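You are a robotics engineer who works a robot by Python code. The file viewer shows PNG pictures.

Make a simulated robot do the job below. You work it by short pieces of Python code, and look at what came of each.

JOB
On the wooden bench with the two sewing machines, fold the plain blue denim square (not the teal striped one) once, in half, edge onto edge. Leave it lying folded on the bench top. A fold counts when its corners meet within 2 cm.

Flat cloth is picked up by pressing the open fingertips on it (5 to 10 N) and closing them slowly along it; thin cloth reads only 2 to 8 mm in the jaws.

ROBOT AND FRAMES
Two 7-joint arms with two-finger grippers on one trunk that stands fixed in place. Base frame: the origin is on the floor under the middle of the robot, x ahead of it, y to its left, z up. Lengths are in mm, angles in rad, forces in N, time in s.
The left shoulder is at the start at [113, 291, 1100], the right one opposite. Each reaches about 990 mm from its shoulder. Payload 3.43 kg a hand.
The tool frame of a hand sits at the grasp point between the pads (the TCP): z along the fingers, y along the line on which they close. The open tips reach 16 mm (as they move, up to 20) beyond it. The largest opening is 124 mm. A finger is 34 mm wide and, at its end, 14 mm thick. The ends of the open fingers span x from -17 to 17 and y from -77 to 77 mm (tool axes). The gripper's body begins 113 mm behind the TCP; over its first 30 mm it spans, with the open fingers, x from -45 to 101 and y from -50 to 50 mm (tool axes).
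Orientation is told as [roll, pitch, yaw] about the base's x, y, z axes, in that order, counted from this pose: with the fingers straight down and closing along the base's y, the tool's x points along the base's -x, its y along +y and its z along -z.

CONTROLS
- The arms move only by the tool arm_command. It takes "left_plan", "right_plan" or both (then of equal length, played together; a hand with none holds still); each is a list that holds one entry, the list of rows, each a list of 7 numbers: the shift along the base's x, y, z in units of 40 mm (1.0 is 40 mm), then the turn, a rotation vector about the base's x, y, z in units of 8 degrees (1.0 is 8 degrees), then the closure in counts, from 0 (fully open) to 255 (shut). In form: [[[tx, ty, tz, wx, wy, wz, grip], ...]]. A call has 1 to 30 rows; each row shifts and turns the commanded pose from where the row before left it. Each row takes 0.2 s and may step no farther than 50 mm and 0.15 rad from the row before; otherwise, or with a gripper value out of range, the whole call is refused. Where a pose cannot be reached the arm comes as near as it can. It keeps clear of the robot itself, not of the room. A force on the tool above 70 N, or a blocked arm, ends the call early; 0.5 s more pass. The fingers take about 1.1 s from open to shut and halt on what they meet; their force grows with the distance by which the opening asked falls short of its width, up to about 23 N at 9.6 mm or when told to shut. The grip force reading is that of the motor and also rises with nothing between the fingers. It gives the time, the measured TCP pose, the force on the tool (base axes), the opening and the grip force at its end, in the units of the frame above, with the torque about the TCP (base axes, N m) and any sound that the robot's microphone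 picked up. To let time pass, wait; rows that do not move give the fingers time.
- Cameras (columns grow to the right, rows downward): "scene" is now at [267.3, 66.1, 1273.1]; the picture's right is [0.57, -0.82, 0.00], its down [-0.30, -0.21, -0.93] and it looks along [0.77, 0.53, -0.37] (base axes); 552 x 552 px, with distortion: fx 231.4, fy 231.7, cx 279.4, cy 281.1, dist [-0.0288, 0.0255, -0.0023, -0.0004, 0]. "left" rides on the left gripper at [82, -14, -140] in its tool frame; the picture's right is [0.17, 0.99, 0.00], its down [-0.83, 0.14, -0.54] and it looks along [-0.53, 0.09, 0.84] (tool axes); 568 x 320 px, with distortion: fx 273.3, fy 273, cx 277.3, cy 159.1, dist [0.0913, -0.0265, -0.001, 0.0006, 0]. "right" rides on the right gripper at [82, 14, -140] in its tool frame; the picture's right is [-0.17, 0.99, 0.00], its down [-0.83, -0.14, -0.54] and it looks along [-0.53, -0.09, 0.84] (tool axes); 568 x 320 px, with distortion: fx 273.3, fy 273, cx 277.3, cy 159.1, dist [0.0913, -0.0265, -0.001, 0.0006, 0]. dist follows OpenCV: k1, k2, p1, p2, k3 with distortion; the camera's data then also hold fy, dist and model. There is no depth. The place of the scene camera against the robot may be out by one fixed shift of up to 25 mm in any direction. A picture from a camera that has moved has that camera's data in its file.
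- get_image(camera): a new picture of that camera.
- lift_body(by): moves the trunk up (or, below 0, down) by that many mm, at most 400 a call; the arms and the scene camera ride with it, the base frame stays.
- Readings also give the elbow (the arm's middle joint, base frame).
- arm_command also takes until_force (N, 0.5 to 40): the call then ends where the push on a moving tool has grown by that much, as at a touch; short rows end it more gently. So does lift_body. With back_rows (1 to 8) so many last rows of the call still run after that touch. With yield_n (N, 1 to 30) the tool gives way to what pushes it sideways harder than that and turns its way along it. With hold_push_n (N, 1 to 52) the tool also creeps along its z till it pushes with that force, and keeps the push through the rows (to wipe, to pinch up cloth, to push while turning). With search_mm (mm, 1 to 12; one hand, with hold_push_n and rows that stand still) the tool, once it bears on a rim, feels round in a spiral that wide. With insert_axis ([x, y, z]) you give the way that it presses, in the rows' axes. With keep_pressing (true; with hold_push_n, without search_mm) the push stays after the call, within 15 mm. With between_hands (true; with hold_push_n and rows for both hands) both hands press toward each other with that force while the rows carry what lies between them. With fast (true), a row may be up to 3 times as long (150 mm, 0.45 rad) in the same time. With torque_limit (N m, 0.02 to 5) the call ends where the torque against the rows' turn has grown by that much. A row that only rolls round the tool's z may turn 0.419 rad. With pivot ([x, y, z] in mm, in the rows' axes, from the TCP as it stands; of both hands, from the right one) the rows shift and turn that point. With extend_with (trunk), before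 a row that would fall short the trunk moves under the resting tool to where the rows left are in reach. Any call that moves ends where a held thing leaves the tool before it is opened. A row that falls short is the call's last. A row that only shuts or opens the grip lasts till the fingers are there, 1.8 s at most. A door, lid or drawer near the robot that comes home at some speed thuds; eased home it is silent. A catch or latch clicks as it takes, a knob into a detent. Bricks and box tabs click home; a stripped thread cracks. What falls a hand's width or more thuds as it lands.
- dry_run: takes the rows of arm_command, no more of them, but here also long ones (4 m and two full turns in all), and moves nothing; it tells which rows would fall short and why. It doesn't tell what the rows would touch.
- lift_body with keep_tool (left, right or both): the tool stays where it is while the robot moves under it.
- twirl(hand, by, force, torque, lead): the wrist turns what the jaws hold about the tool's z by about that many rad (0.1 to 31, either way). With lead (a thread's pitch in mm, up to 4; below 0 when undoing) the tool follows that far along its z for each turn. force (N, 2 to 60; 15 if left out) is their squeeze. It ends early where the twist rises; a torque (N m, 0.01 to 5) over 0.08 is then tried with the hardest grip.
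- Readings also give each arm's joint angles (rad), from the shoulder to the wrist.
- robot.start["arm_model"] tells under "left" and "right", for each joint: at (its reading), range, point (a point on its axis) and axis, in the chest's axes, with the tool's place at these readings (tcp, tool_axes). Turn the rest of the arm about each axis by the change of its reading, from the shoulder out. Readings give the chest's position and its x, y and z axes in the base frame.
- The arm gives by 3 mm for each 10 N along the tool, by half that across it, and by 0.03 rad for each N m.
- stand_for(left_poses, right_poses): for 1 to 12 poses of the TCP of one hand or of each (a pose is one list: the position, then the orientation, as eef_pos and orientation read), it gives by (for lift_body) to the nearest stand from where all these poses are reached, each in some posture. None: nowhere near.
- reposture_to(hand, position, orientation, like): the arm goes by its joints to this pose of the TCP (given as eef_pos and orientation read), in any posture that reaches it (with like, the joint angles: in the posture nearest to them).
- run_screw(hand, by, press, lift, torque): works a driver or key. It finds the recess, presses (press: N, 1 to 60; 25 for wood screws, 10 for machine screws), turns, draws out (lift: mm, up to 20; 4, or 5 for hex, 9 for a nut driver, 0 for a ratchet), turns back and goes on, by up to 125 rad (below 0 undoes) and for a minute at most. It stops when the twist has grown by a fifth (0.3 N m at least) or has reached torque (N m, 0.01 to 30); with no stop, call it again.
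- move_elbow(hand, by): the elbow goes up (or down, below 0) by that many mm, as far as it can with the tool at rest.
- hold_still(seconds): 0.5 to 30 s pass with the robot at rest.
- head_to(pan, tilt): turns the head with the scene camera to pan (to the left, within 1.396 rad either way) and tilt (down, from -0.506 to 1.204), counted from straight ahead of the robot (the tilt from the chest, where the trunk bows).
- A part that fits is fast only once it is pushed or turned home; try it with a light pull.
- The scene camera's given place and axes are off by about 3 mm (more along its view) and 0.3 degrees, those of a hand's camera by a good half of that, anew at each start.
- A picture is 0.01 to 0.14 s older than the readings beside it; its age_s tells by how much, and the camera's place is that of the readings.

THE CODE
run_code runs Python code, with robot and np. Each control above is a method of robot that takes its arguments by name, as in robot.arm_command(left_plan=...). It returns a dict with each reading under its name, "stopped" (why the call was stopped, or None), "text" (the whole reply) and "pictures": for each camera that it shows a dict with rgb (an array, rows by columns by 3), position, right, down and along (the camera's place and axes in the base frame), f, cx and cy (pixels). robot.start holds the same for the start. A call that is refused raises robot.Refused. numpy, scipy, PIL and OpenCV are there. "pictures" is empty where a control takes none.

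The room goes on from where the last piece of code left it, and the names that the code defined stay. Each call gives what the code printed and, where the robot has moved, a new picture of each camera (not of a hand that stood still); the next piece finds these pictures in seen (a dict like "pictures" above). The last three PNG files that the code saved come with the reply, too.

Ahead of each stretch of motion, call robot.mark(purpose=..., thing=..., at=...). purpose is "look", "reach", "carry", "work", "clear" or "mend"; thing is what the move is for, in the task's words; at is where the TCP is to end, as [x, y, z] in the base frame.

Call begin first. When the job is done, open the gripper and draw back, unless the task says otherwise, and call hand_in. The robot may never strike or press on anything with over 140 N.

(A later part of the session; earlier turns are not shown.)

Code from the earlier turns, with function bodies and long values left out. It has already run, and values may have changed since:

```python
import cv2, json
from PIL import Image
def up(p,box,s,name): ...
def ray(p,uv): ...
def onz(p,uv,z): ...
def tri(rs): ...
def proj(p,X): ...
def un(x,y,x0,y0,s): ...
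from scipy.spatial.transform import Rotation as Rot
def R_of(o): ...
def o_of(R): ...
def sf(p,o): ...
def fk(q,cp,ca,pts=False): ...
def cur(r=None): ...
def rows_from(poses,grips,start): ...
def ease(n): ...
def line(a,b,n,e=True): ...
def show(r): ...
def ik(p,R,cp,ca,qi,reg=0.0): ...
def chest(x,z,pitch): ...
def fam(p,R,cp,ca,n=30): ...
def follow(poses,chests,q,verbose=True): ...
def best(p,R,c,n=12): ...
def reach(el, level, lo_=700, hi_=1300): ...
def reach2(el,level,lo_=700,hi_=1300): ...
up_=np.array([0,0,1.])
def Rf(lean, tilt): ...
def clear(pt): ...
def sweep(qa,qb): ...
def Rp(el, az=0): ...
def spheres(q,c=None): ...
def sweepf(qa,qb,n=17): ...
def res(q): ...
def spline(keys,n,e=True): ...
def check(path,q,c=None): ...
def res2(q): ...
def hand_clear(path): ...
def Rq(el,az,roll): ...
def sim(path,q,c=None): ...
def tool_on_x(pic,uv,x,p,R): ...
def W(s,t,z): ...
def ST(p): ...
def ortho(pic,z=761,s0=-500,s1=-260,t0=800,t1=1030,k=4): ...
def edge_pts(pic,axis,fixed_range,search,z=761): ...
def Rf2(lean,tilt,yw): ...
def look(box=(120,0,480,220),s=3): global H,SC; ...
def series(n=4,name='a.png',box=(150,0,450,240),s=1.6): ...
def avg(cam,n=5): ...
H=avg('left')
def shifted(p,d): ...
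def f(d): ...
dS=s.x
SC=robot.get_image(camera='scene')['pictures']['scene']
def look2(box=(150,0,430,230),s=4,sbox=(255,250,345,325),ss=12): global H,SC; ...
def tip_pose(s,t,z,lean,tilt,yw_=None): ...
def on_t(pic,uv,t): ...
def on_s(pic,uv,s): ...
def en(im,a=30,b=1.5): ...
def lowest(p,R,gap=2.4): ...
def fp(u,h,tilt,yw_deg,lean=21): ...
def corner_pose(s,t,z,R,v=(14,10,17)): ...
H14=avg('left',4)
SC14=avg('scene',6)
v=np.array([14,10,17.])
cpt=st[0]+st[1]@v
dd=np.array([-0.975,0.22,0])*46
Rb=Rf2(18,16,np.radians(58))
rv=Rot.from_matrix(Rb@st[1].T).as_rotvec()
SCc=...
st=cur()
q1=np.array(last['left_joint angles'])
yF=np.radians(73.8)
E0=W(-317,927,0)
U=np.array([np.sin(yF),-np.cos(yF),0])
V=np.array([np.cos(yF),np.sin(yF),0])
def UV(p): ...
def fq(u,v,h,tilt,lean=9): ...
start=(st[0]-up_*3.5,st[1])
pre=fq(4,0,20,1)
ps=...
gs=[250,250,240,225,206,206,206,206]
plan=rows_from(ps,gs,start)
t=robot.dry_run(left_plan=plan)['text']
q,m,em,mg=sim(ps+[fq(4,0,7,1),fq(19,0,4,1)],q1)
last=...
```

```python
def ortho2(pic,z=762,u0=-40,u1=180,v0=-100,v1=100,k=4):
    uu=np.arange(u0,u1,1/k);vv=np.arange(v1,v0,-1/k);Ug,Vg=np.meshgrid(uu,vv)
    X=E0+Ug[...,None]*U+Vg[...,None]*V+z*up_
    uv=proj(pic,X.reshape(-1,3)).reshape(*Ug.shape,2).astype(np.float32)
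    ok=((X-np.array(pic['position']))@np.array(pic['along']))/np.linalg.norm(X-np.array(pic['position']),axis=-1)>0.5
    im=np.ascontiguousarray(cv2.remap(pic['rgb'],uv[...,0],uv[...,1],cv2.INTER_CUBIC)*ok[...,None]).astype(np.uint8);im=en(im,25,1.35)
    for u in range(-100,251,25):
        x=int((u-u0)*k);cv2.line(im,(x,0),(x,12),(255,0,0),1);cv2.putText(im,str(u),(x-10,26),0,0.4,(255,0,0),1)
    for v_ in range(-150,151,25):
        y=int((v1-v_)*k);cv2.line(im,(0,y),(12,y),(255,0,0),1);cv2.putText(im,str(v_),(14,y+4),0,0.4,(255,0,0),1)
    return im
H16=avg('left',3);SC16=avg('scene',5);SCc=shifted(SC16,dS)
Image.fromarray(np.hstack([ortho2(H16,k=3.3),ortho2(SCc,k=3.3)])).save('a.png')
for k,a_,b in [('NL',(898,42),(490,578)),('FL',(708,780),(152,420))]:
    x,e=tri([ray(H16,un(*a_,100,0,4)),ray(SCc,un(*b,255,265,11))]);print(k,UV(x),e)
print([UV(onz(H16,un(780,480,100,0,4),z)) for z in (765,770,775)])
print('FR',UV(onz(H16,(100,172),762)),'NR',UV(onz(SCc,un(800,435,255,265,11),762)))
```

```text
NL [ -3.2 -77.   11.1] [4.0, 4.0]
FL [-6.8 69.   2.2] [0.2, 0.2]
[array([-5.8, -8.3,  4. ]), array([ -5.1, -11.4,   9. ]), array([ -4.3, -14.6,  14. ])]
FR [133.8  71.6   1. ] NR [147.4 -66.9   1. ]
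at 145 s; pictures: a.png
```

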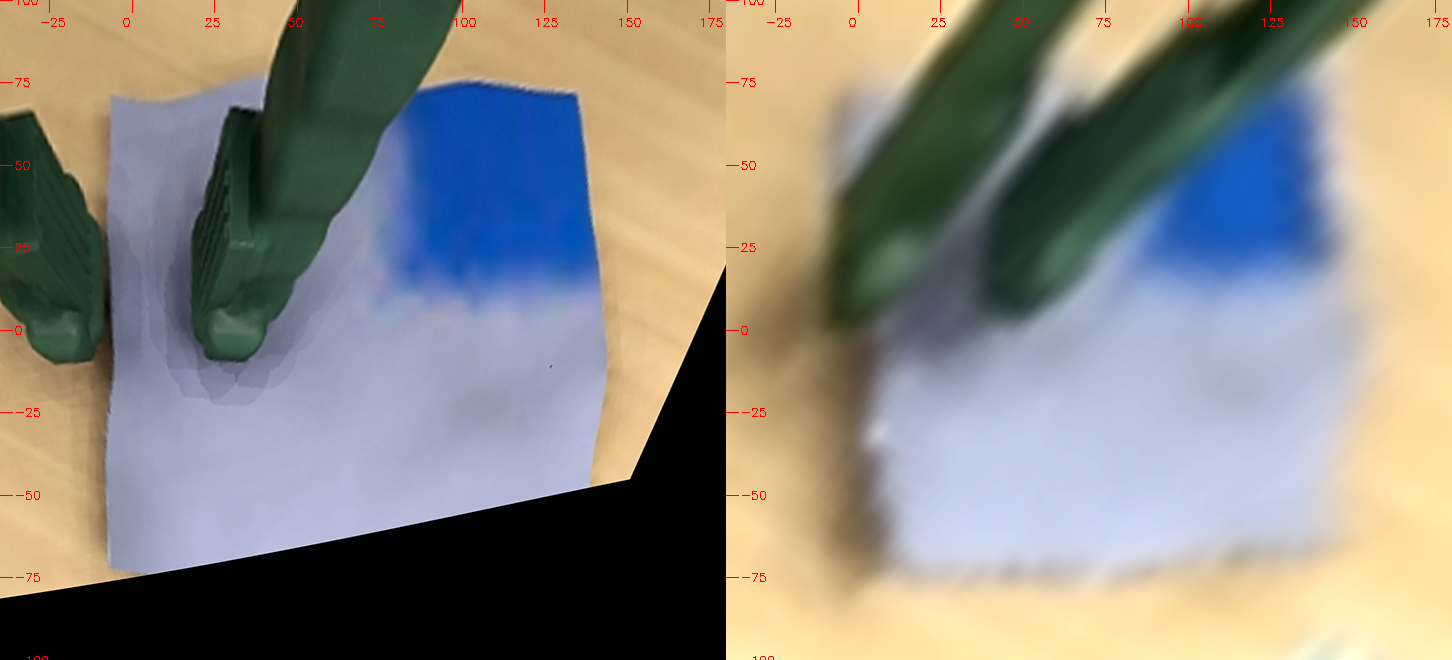

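```python
st=cur()
ps=[fq(1.5,-2,13,0.5,8),fq(0.6,-3,10,0,8),fq(0.6,-3,8.5,0,8)]
robot.mark(purpose="reach",thing="raised edge of the plain blue denim square",at=[float(x) for x in fq(0.6,-3,6,0,8)[0]])
r=robot.arm_command(left_plan=rows_from(ps,[206]*3,st));last=r;print(UV(cur()[0]+cur()[1][:,2]*14),r['left_ft_force'])
r=robot.arm_command(left_plan=[[[0,0,-1.0/40,0,0,0,206]]*7],until_force=3);last=r;print(UV(cur()[0]+cur()[1][:,2]*14),r['left_ft_force'],r['stopped'])
gs=[215,224,233,242,250]
robot.mark(purpose="work",thing="pinch the edge of the plain blue denim square",at=[float(x) for x in cur()[0]+U*10.5])
rows=[[*map(float,(U*2.1+up_*dz)/40),0,0,0,g] for g,dz in zip(gs,[-.3,-.4,-.5,-.6,-.7])]
r=robot.arm_command(left_plan=[rows]);last=r;show(r);print(UV(cur()[0]+cur()[1][:,2]*14))
look2(box=(170,20,410,220),s=5,sbox=(255,275,355,335),ss=11)
```

```text
[ 0.4 -2.5  8.9] [0.8, 0.2, 0.0]
[ 0.7 -3.1  6.2] [-0.2, -0.4, 0.7] stopped in row 6 (left hand): the force on the tool changed by as much as was asked; the commanded pose now lies on the row's line, as far along as the tool got
stopped None
time_s 149.3
left_eef_pos [881.8, 435.0, 779.7]
left_orientation [0.005, -0.142, 1.282]
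left_ft_force [-0.1, 0.0, -0.4]
left_torque [0.01, 0.0, -0.01]
left_finger_gap 2.9
left_grip_force 0.1
left_joint angles [2.201, 0.182, -0.11, 0.517, 0.024, -1.88, 1.101]
left_elbow [533.0, 357.5, 924.5]
[10.3 -3.9  4.8]
at 150 s; pictures: scene, left, a.png, b.png
```

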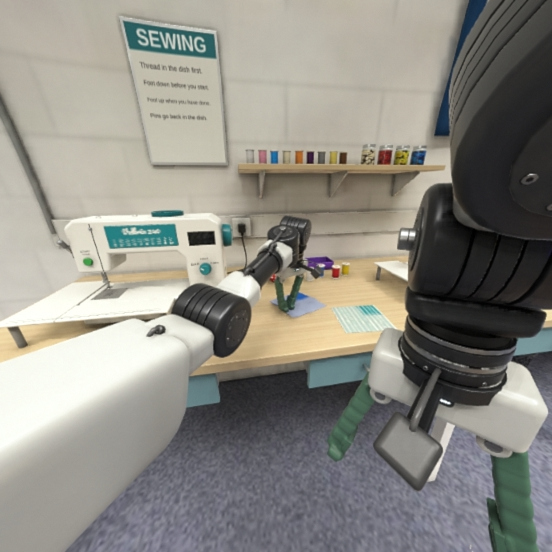

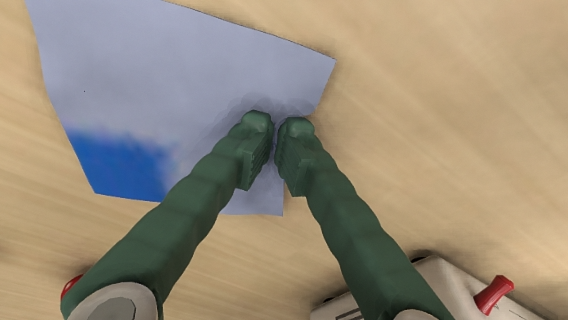

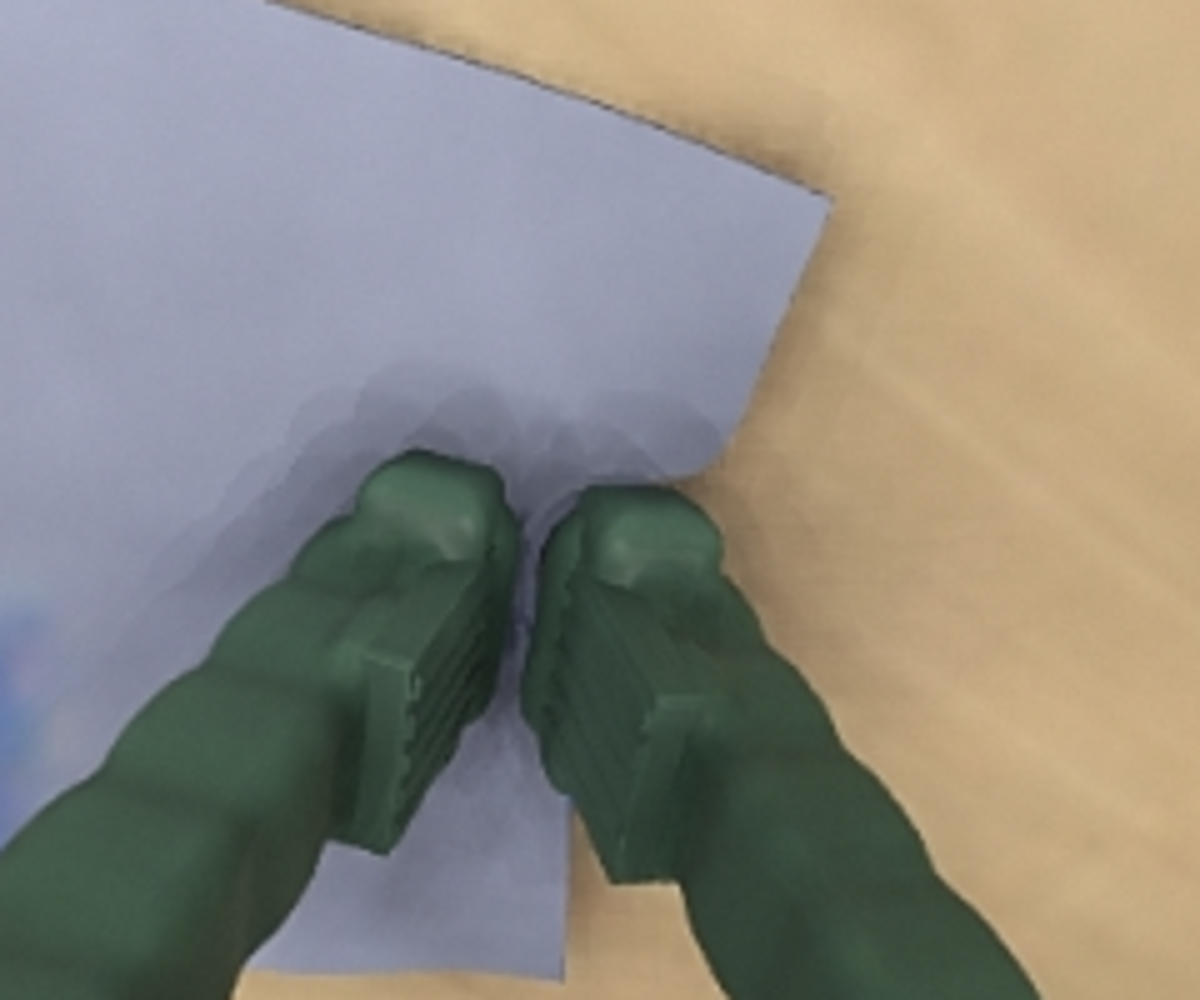

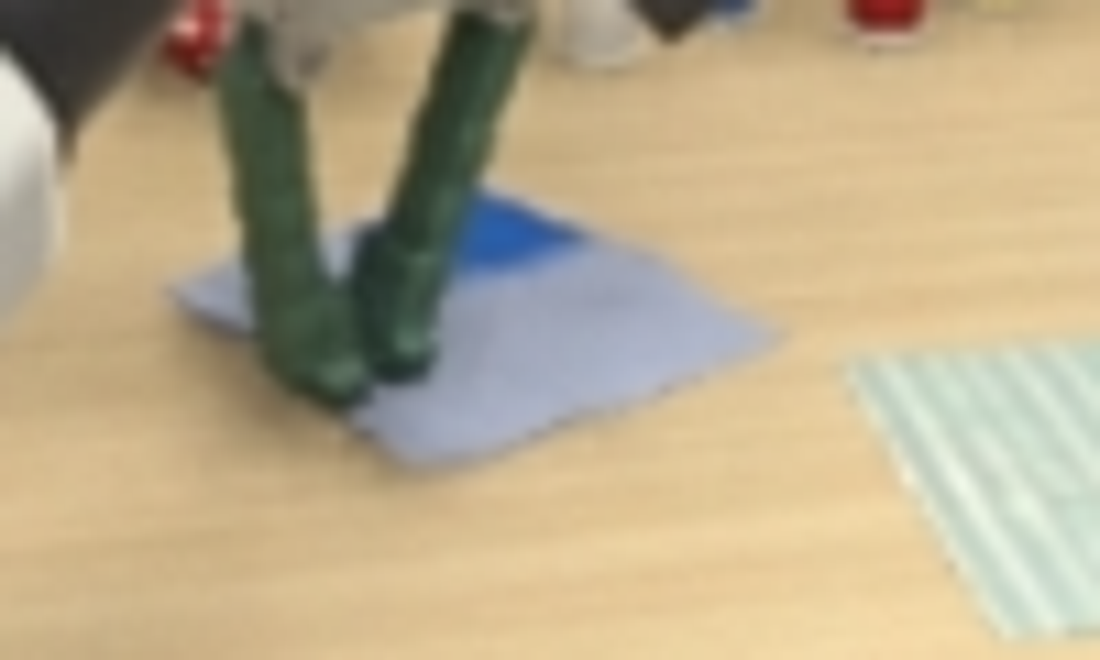

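```python
H17=avg('left',6);SC17=avg('scene',5);SCc=shifted(SC17,dS)
g=(255*np.clip((H17['rgb'].astype(float)-15)/150,0,1)**0.7).astype(np.uint8)
Image.fromarray(g).crop((240,90,330,185)).resize((1170,1235),Image.LANCZOS).save('a.png')
Image.fromarray(np.hstack([ortho2(H17,k=3.3),ortho2(SCc,k=3.3)])).save('b.png')
p,R=cur()
print([(v,(proj(H17,p+R@np.array(v))[0]-np.array([240,90])+.5).round(1)*13) for v in [(15,-2.5,16),(15,-2.5,8),(0,-2.5,16),(0,-2.5,8),(0,-2.5,0),(-15,-2.5,16),(-15,-2.5,8)]])
```

```text
[((15, -2.5, 16), array([492.7, 352.3])), ((15, -2.5, 8), array([492.7, 423.8])), ((0, -2.5, 16), array([440.7, 630.5])), ((0, -2.5, 8), array([439.4, 709.8])), ((0, -2.5, 0), array([438.1, 796.9])), ((-15, -2.5, 16), array([395.2, 884. ])), ((-15, -2.5, 8), array([391.3, 969.8]))]
at 150 s; pictures: a.png, b.png
```

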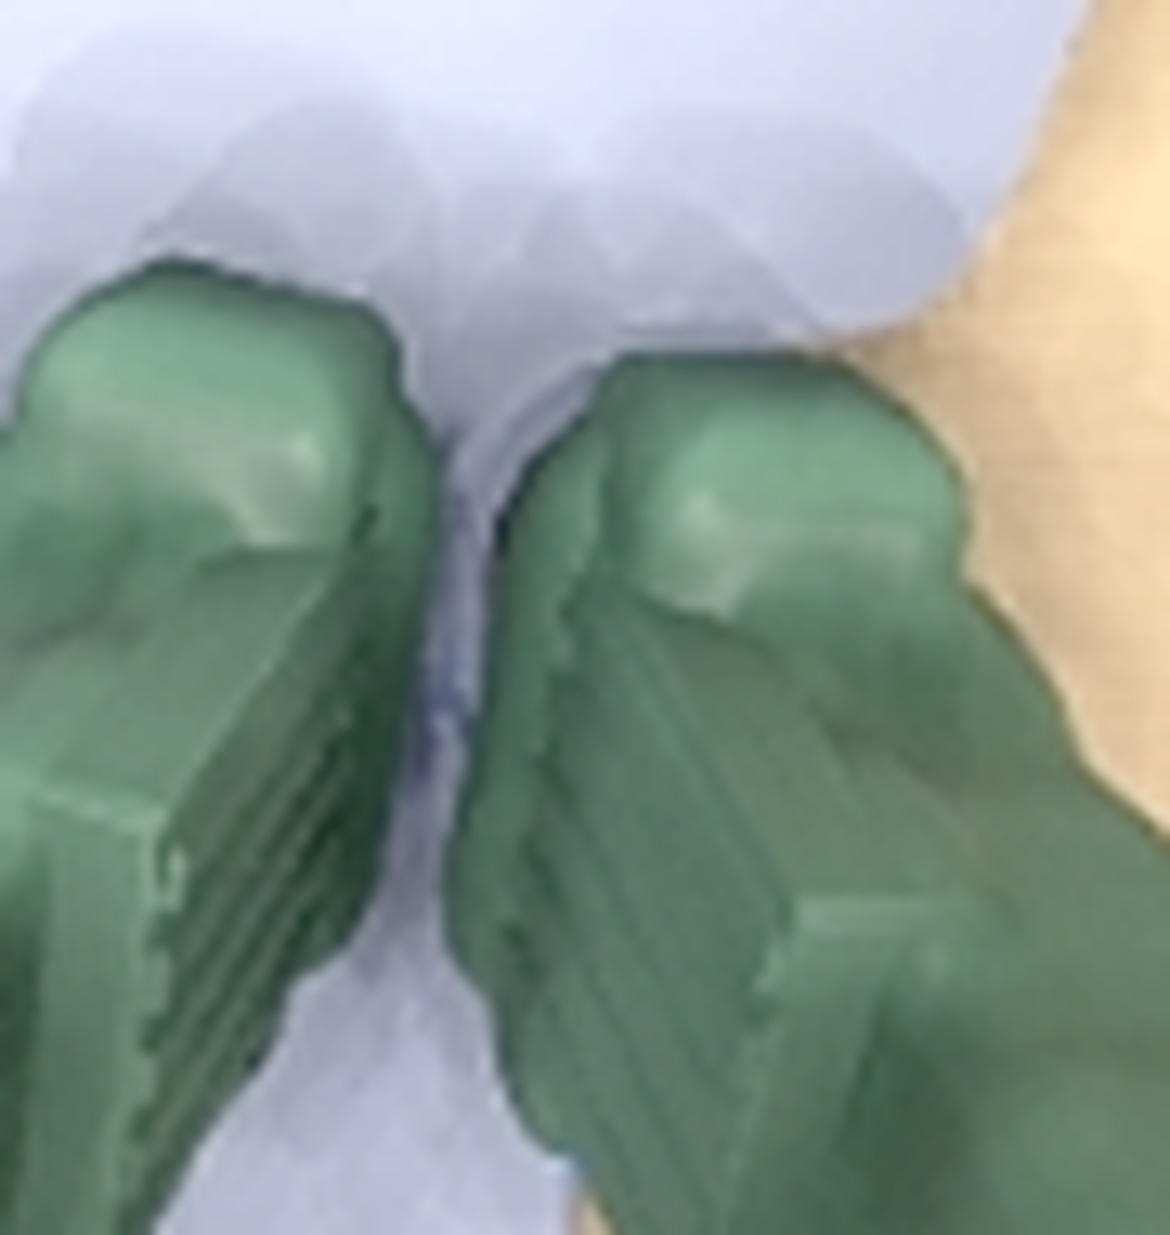

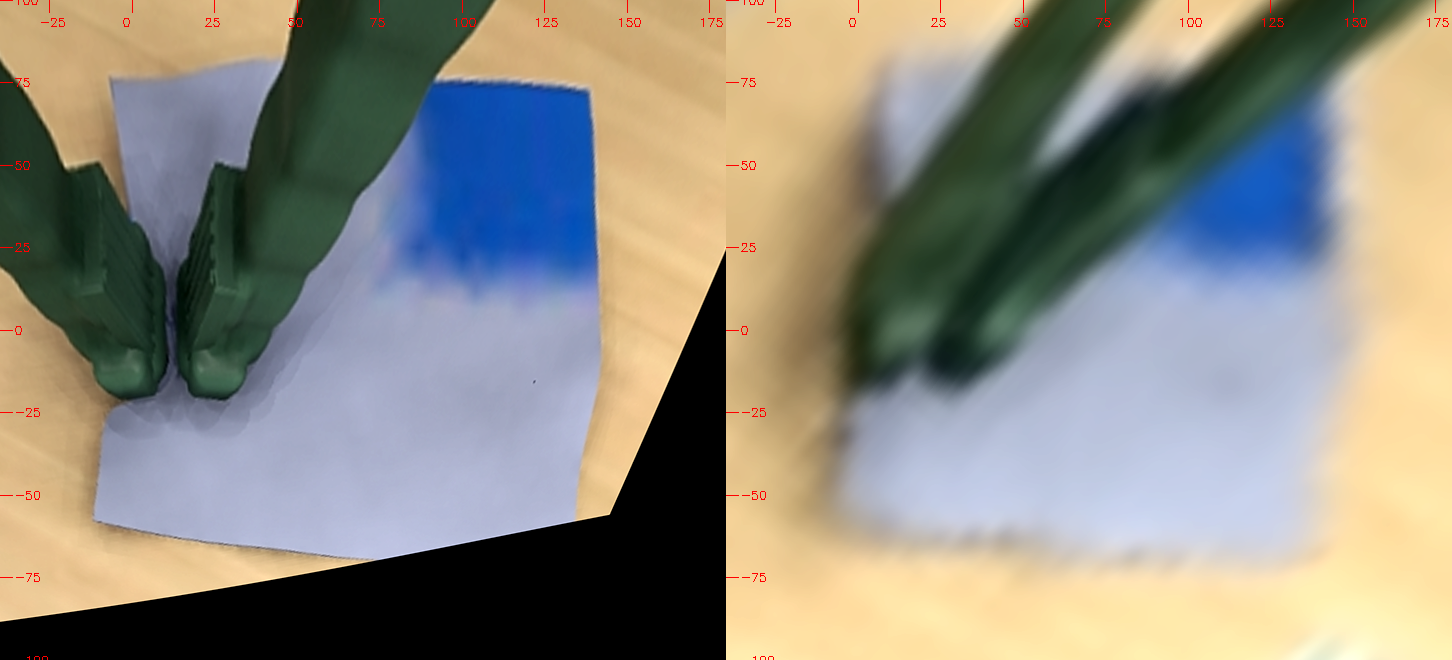

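```python
st=cur();q1=np.array(last['left_joint angles']);c1=(last['chest position'],last['chest axes'])
arc=[(11.5,-3.5,17,2),(17,-3,34,6),(32,-2.5,49,11),(54,-2,56,15),(79,-1,54,19),(101,0,44,22),(117,0,31,24),(123,0,25,25),(128,0,27,25),(133,0,38,25),(132,0,58,26),(122,0,82,28),(108,0,100,28)]
ps=[fq(u,v,h,tl,9) for u,v,h,tl in arc]
gs=[255]*8+[215,185,165,165,165]
plan=rows_from(ps,gs,st);t=robot.dry_run(left_plan=plan)['text'];print(t);q,m,em,mg=sim(ps,q1);print(m,em,mg,q.round(2));_=check(ps,q1)
```

```text
every row is in reach
[ 97.4514738  205.91099108  96.02129027] 0.0065915540690940876 0.08472068067781446 [ 2.22  0.15  0.08  0.67 -0.01 -1.6   1.16]
[883. 435. 792.] [ 2.16  0.19 -0.1   0.63  0.03 -1.91  1.1 ] 0.0 [531. 359. 912.] [100. 210.  98.]
[887. 434. 809.] [ 2.14  0.19 -0.07  0.73  0.04 -1.92  1.1 ] 0.0 [529. 361. 904.] [ 96. 206.  97.]
[900. 431. 824.] [ 2.14  0.19 -0.04  0.77  0.05 -1.88  1.09] 0.0 [530. 360. 902.] [ 98. 207.  96.]
[921. 425. 830.] [ 2.16  0.17 -0.01  0.72  0.06 -1.8   1.1 ] 0.0 [532. 355. 912.] [101. 213. 105.]
[944. 420. 828.] [ 2.18  0.16  0.01  0.65  0.06 -1.69  1.1 ] 0.0 [533. 351. 920.] [104. 220. 113.]
[965. 415. 818.] [ 2.2   0.15  0.04  0.57  0.06 -1.58  1.11] 0.0 [534. 347. 927.] [106. 226. 115.]
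[980. 410. 805.] [ 2.22  0.14  0.05  0.49  0.05 -1.48  1.12] 0.0 [535. 345. 933.] [109. 230. 100.]
[985. 409. 799.] [ 2.22  0.14  0.06  0.47  0.05 -1.44  1.12] 0.0 [535. 344. 932.] [110. 230.  93.]
[990. 407. 801.] [ 2.27  0.14  0.05  0.37  0.05 -1.39  1.13] 0.0 [536. 344. 952.] [111. 238.  95.]
[995. 406. 812.] [ 2.38  0.14  0.03  0.17  0.   -1.3   1.17] 0.007 [533. 346. 993.] [109. 256. 106.]
[994. 406. 831.] [ 2.37  0.14  0.04  0.24 -0.   -1.35  1.17] 0.0 [533. 347. 991.] [107. 254. 125.]
[984. 409. 855.] [ 2.25  0.14  0.08  0.56 -0.01 -1.51  1.17] 0.0 [535. 347. 944.] [102. 231. 135.]
[970. 413. 873.] [ 2.22  0.15  0.08  0.67 -0.01 -1.6   1.16] 0.0 [534. 349. 933.] [ 97. 226. 125.]
at 150 s; pictures: scene
```

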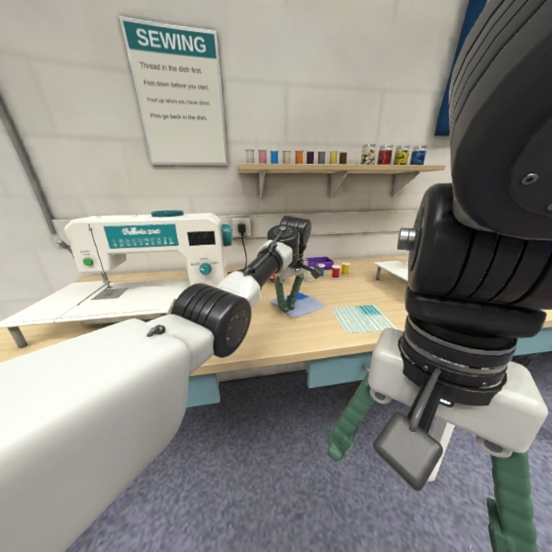

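```python
arc=[(11.5,-3.5,17,2,9),(17,-3,34,6,9),(32,-2.5,49,11,9),(54,-2,56,16,9),(79,-1,54,20,9),(101,0,44,24,9),(117,0,31,26,9),(123,0,25,27,9),(128,0,27,28,10),(132,0,38,29,11),(131,0,58,29,12),(122,0,82,29,13),(108,0,100,28,14)]
ps=[fq(*a_) for a_ in arc]
plan=rows_from(ps,gs,st);t=robot.dry_run(left_plan=plan)['text'];print(t);q,m,em,mg=sim(ps,q1);print(m,em,mg)
if 'short' not in t:
    robot.mark(purpose="work",thing="fold the plain blue denim square in half",at=[float(x) for x in ps[7][0]])
    r=robot.arm_command(left_plan=[[[0,0,0,0,0,0,255]]]);last=r;print(r['time_s'],r['left_finger_gap'],r['left_grip_force'])
    if r['left_finger_gap']>0.6:
        r=robot.arm_command(left_plan=plan);last=r;show(r);print(UV(cur()[0]+cur()[1][:,2]*14))
        if r['stopped'] and r['left_grip_force']>8 and r['left_finger_gap']>0.6:
            r=robot.arm_command(left_plan=[[[0,0,0,0,0,0,248]]]);last=r
    look2(box=(140,0,500,240),s=4,sbox=(255,275,355,335),ss=11)
```

```text
every row is in reach
[ 98.67297942 205.91099108  96.02129027] 4.850820414561148e-06 0.08472068067781446
150.2 0.0 22.3
at 152 s; pictures: scene, a.png, b.png
```

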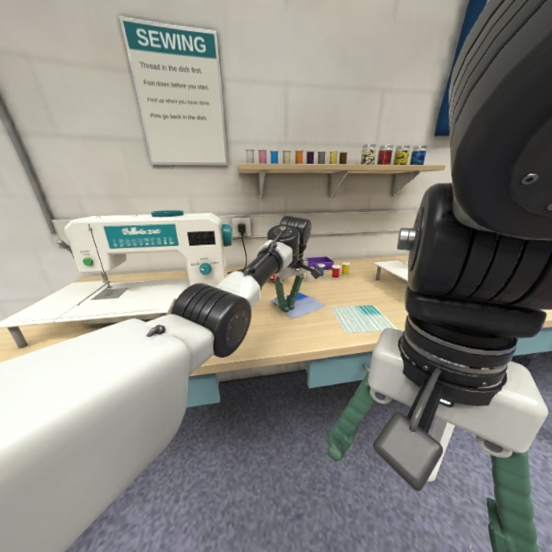

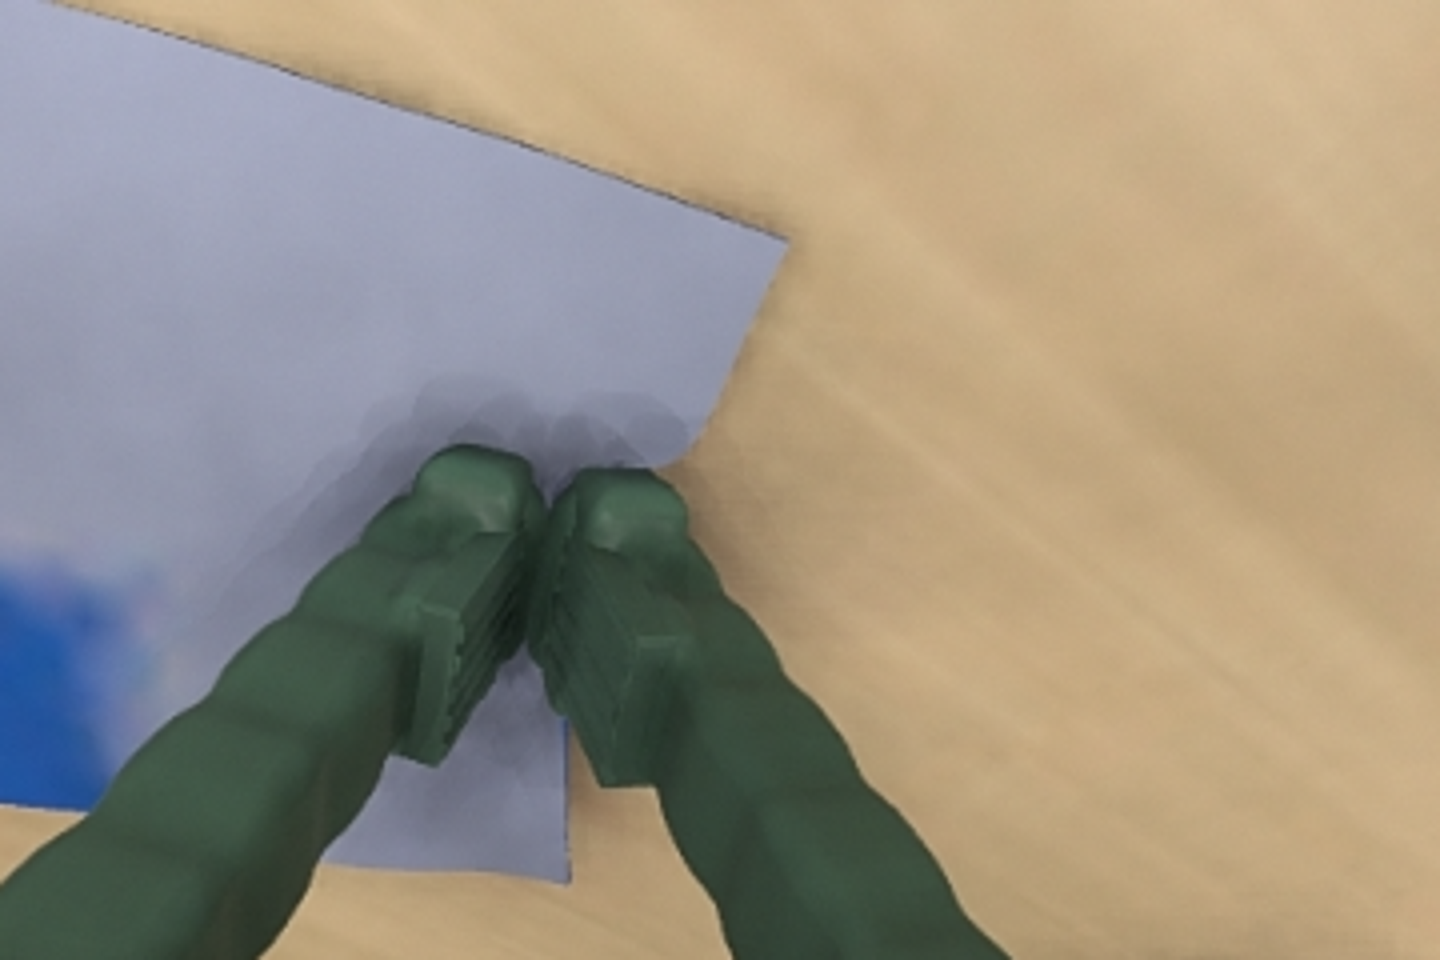

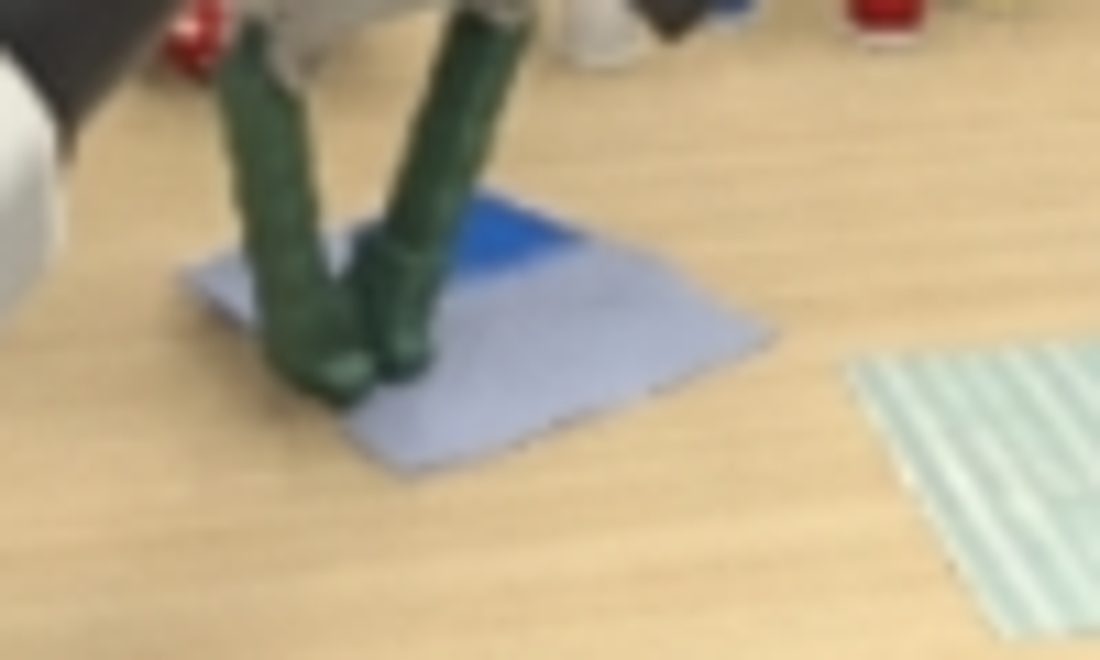

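```python
st=cur()
ps=[fq(10,-4,10,0,8.5),fq(8,-4,18,0.5,9),fq(5,-4,25,1,9.5),fq(3,-4,29,2,10)]
plan=rows_from(ps,[255,240,205,180],st);t=robot.dry_run(left_plan=plan)['text'];print(t)
if 'short' not in t:
    robot.mark(purpose="mend",thing="lift off the edge of the denim square for a new grip",at=[float(x) for x in ps[-1][0]])
    r=robot.arm_command(left_plan=plan);last=r;show(r)
    look2(box=(100,0,440,220),s=4,sbox=(255,275,355,335),ss=11)
    Image.fromarray(np.hstack([ortho2(H,k=3.3),ortho2(shifted(SC,dS),k=3.3)])).save('c.png')
```

```text
every row is in reach
stopped None
time_s 153.3
left_eef_pos [872.1, 438.0, 802.7]
left_orientation [-0.039, -0.167, 1.298]
left_ft_force [-0.1, 0.0, -0.2]
left_torque [0.01, 0.01, 0.03]
left_finger_gap 35.9
left_grip_force 0.1
left_joint angles [2.129, 0.199, -0.11, 0.731, 0.037, -1.974, 1.1]
left_elbow [529.7, 363.5, 898.7]
at 153 s; pictures: scene, left, a.png, b.png, c.png
```

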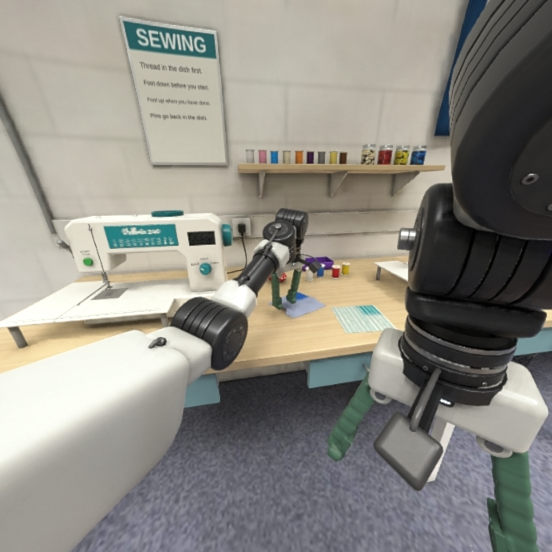

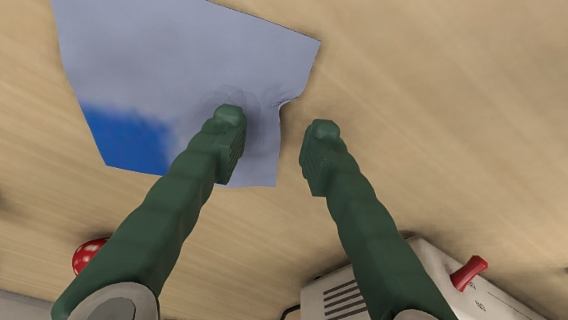

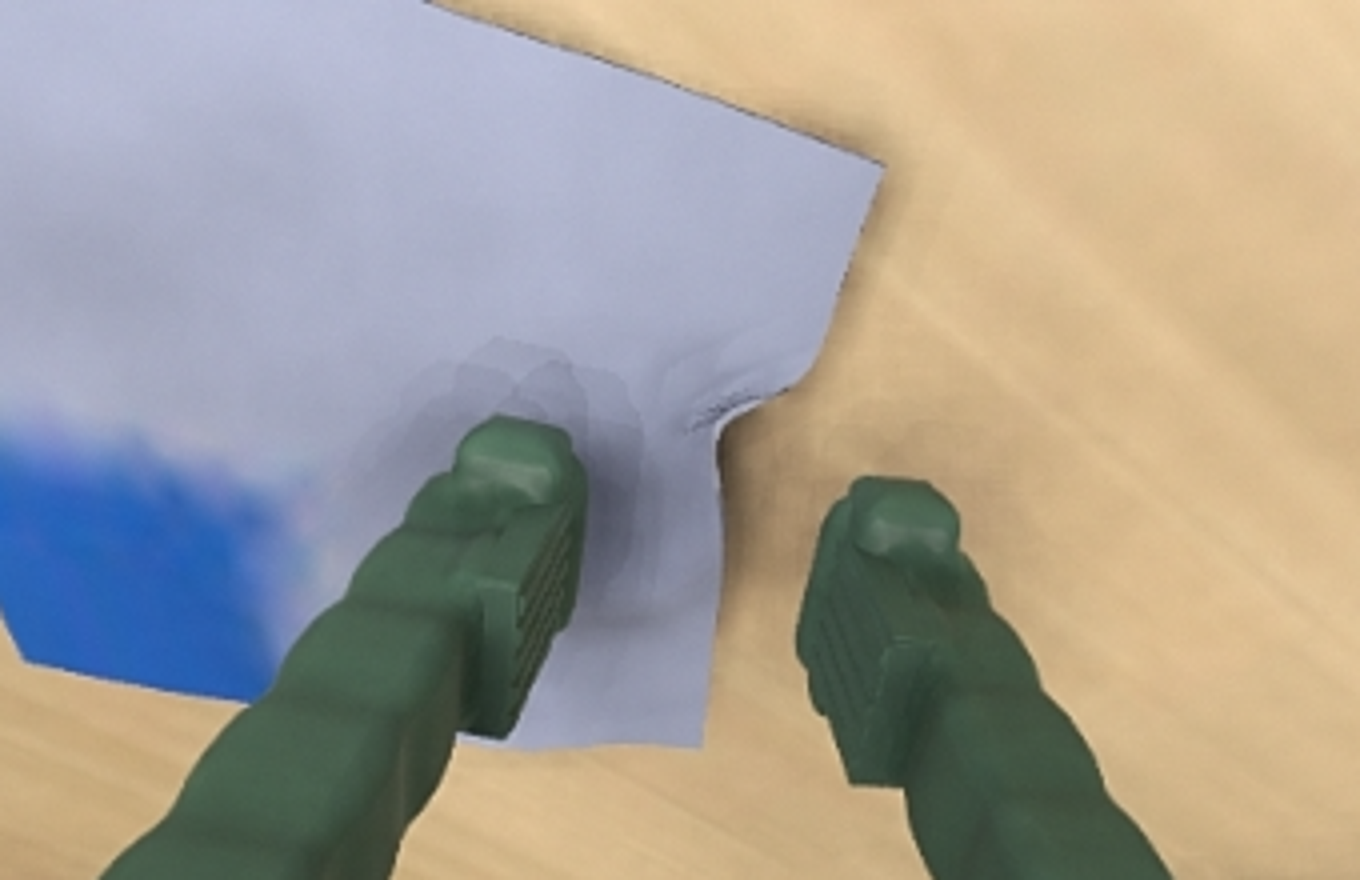

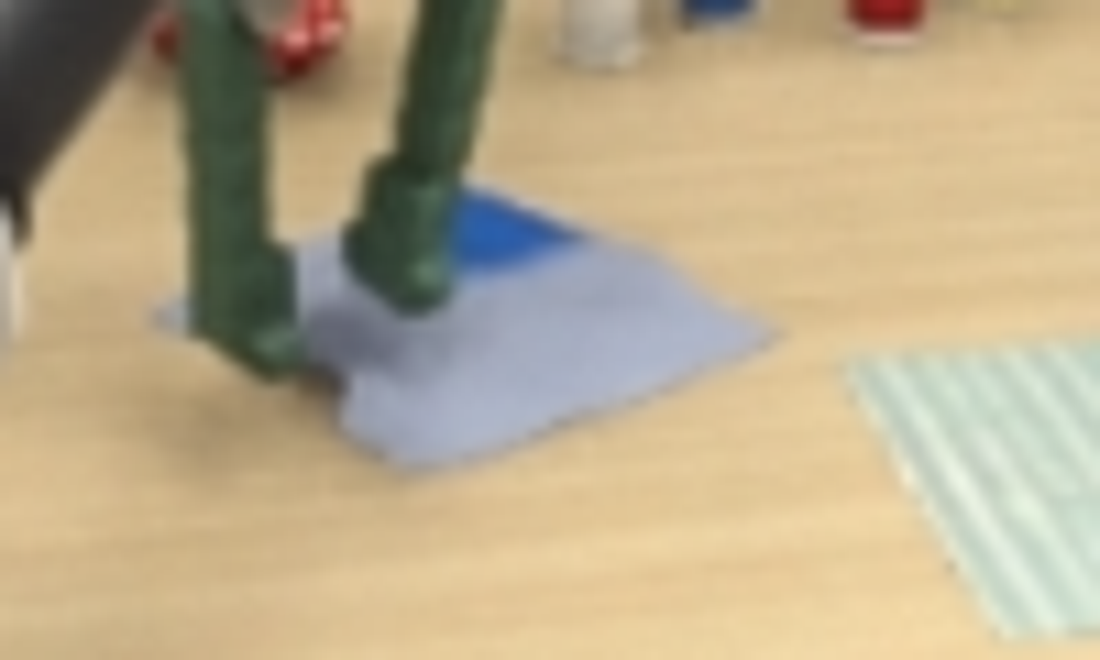

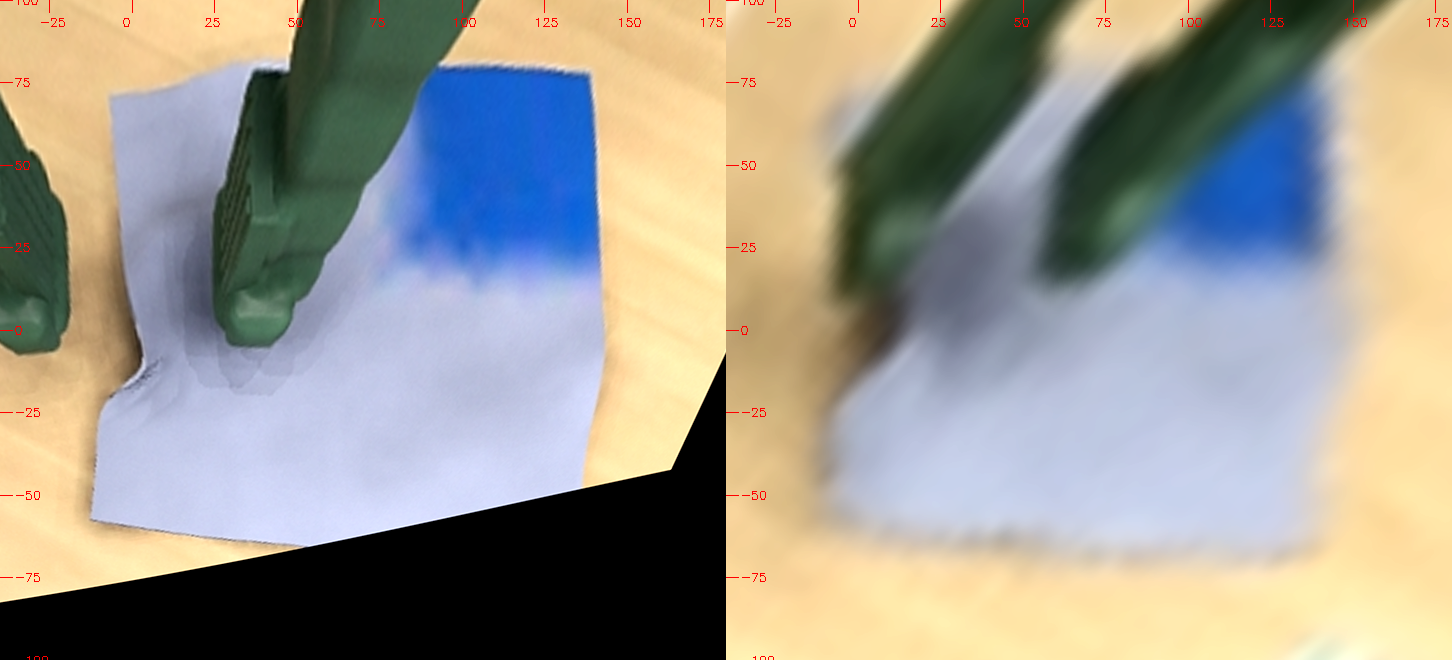

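```python
H=avg('left',6);SC=avg('scene',8)
up(H,(0,0,568,320),2,'a.png')
up(SC,(245,235,365,335),9,'b.png')
Image.fromarray(ortho2(H)).save('c.png')
print(H['position'],SC['position'],dS)
```

```text
[853.  335.  927.7] [ 319.    66.1 1117.6] [-8.78137407  0.18443663 13.94558294]
at 153 s; pictures: a.png, b.png, c.png
```

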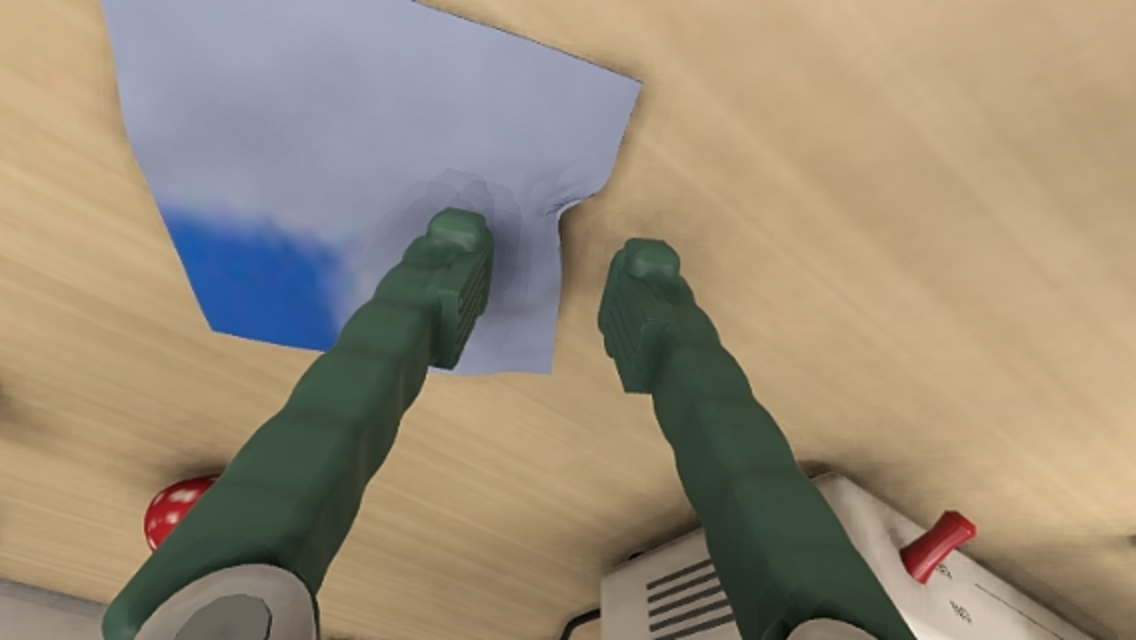

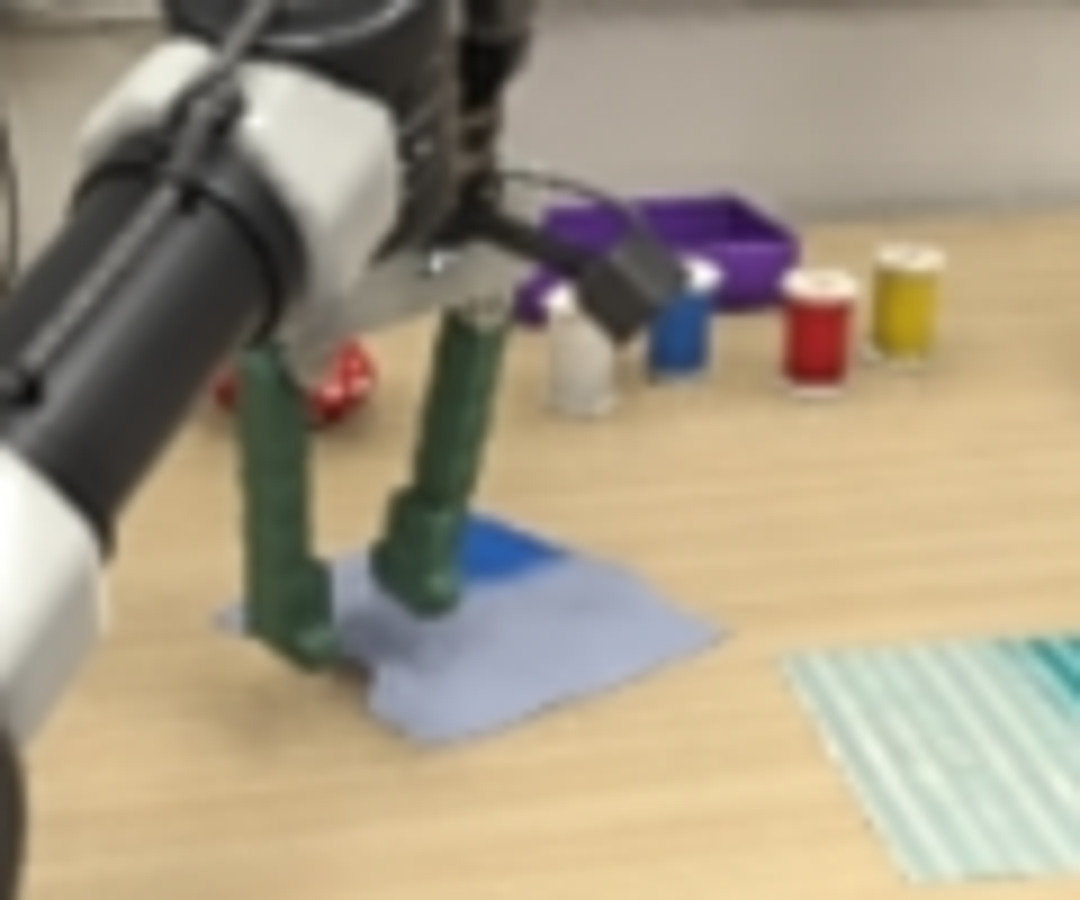

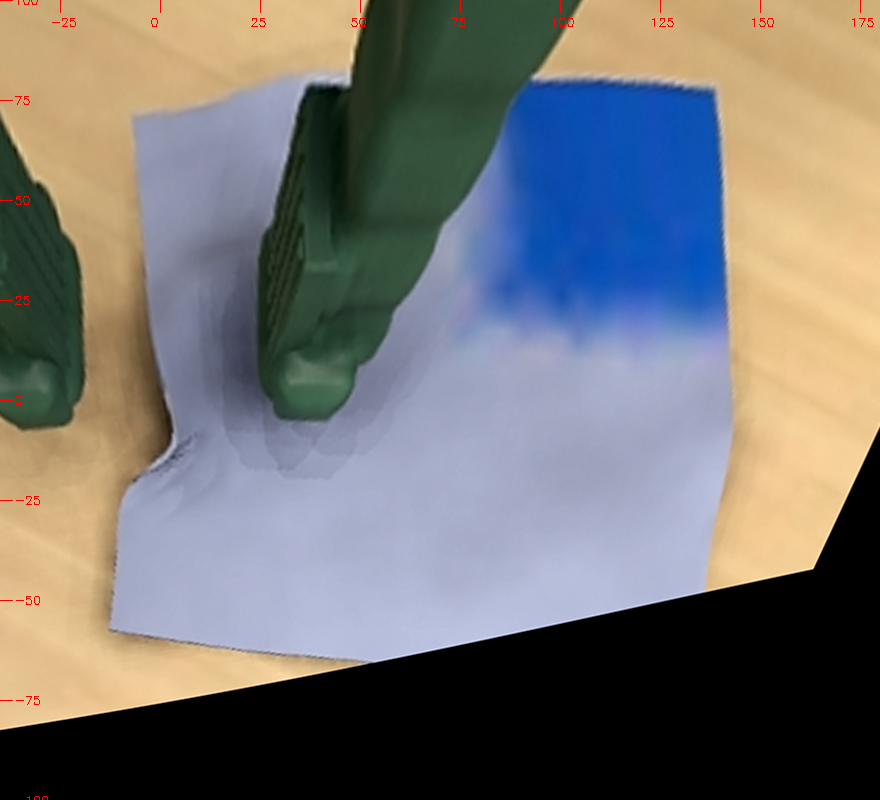

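```python
H=avg('left',12);SC=avg('scene',20)
def upe(p,box,s,name,a=40,b=1.6):
    im=Image.fromarray(en(p['rgb'],a,b)).crop(box); im=im.resize((im.width*s,im.height*s),Image.LANCZOS); im.save(name)
upe(H,(235,30,335,195),7,'a.png')
upe(SC,(262,288,312,323),22,'b.png')
S2=shifted(SC,dS)
for nm,px in dict(c_near=(321,41),k1=(303,92),k2=(284,103),k3=(280,108),k4=(281,125),k5=(280,150),c_far=(275.5,186.5)).items():
    o,d=ray(H,px)
    print(nm,[ (z-761,UV(onz(H,px,z))[:2].tolist(),proj(S2,onz(H,px,z))[0].round(1).tolist()) for z in (762,770,778,786)])
```

```text
c_near [(1, [-12.8, -57.4], [291.1, 318.0]), (9, [-11.7, -59.9], [292.0, 316.0]), (17, [-10.6, -62.4], [292.9, 313.9]), (25, [-9.4, -65.0], [293.8, 311.8])]
k1 [(1, [-10.2, -24.4], [284.9, 313.7]), (9, [-9.2, -28.6], [286.0, 311.9]), (17, [-8.2, -32.7], [287.1, 310.0]), (25, [-7.2, -36.8], [288.3, 308.2])]
k2 [(1, [0.6, -13.9], [285.3, 311.4]), (9, [1.1, -18.5], [286.4, 309.7]), (17, [1.6, -23.2], [287.5, 308.0]), (25, [2.0, -27.8], [288.6, 306.3])]
k3 [(1, [2.6, -9.5], [284.9, 310.7]), (9, [3.0, -14.3], [286.0, 309.0]), (17, [3.4, -19.2], [287.1, 307.4]), (25, [3.8, -24.0], [288.2, 305.7])]
k4 [(1, [-0.6, 4.4], [281.5, 309.4]), (9, [-0.1, -1.2], [282.7, 307.8]), (17, [0.5, -6.7], [283.9, 306.2]), (25, [1.0, -12.2], [285.2, 304.6])]
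k5 [(1, [-4.0, 27.9], [276.3, 307.1]), (9, [-3.3, 21.3], [277.7, 305.7]), (17, [-2.6, 14.6], [279.1, 304.2]), (25, [-1.9, 8.0], [280.5, 302.7])]
c_far [(1, [-7.5, 70.7], [267.9, 303.0]), (9, [-6.6, 62.0], [269.6, 301.7]), (17, [-5.8, 53.3], [271.3, 300.5]), (25, [-4.9, 44.5], [273.0, 299.1])]
at 153 s; pictures: a.png, b.png
```

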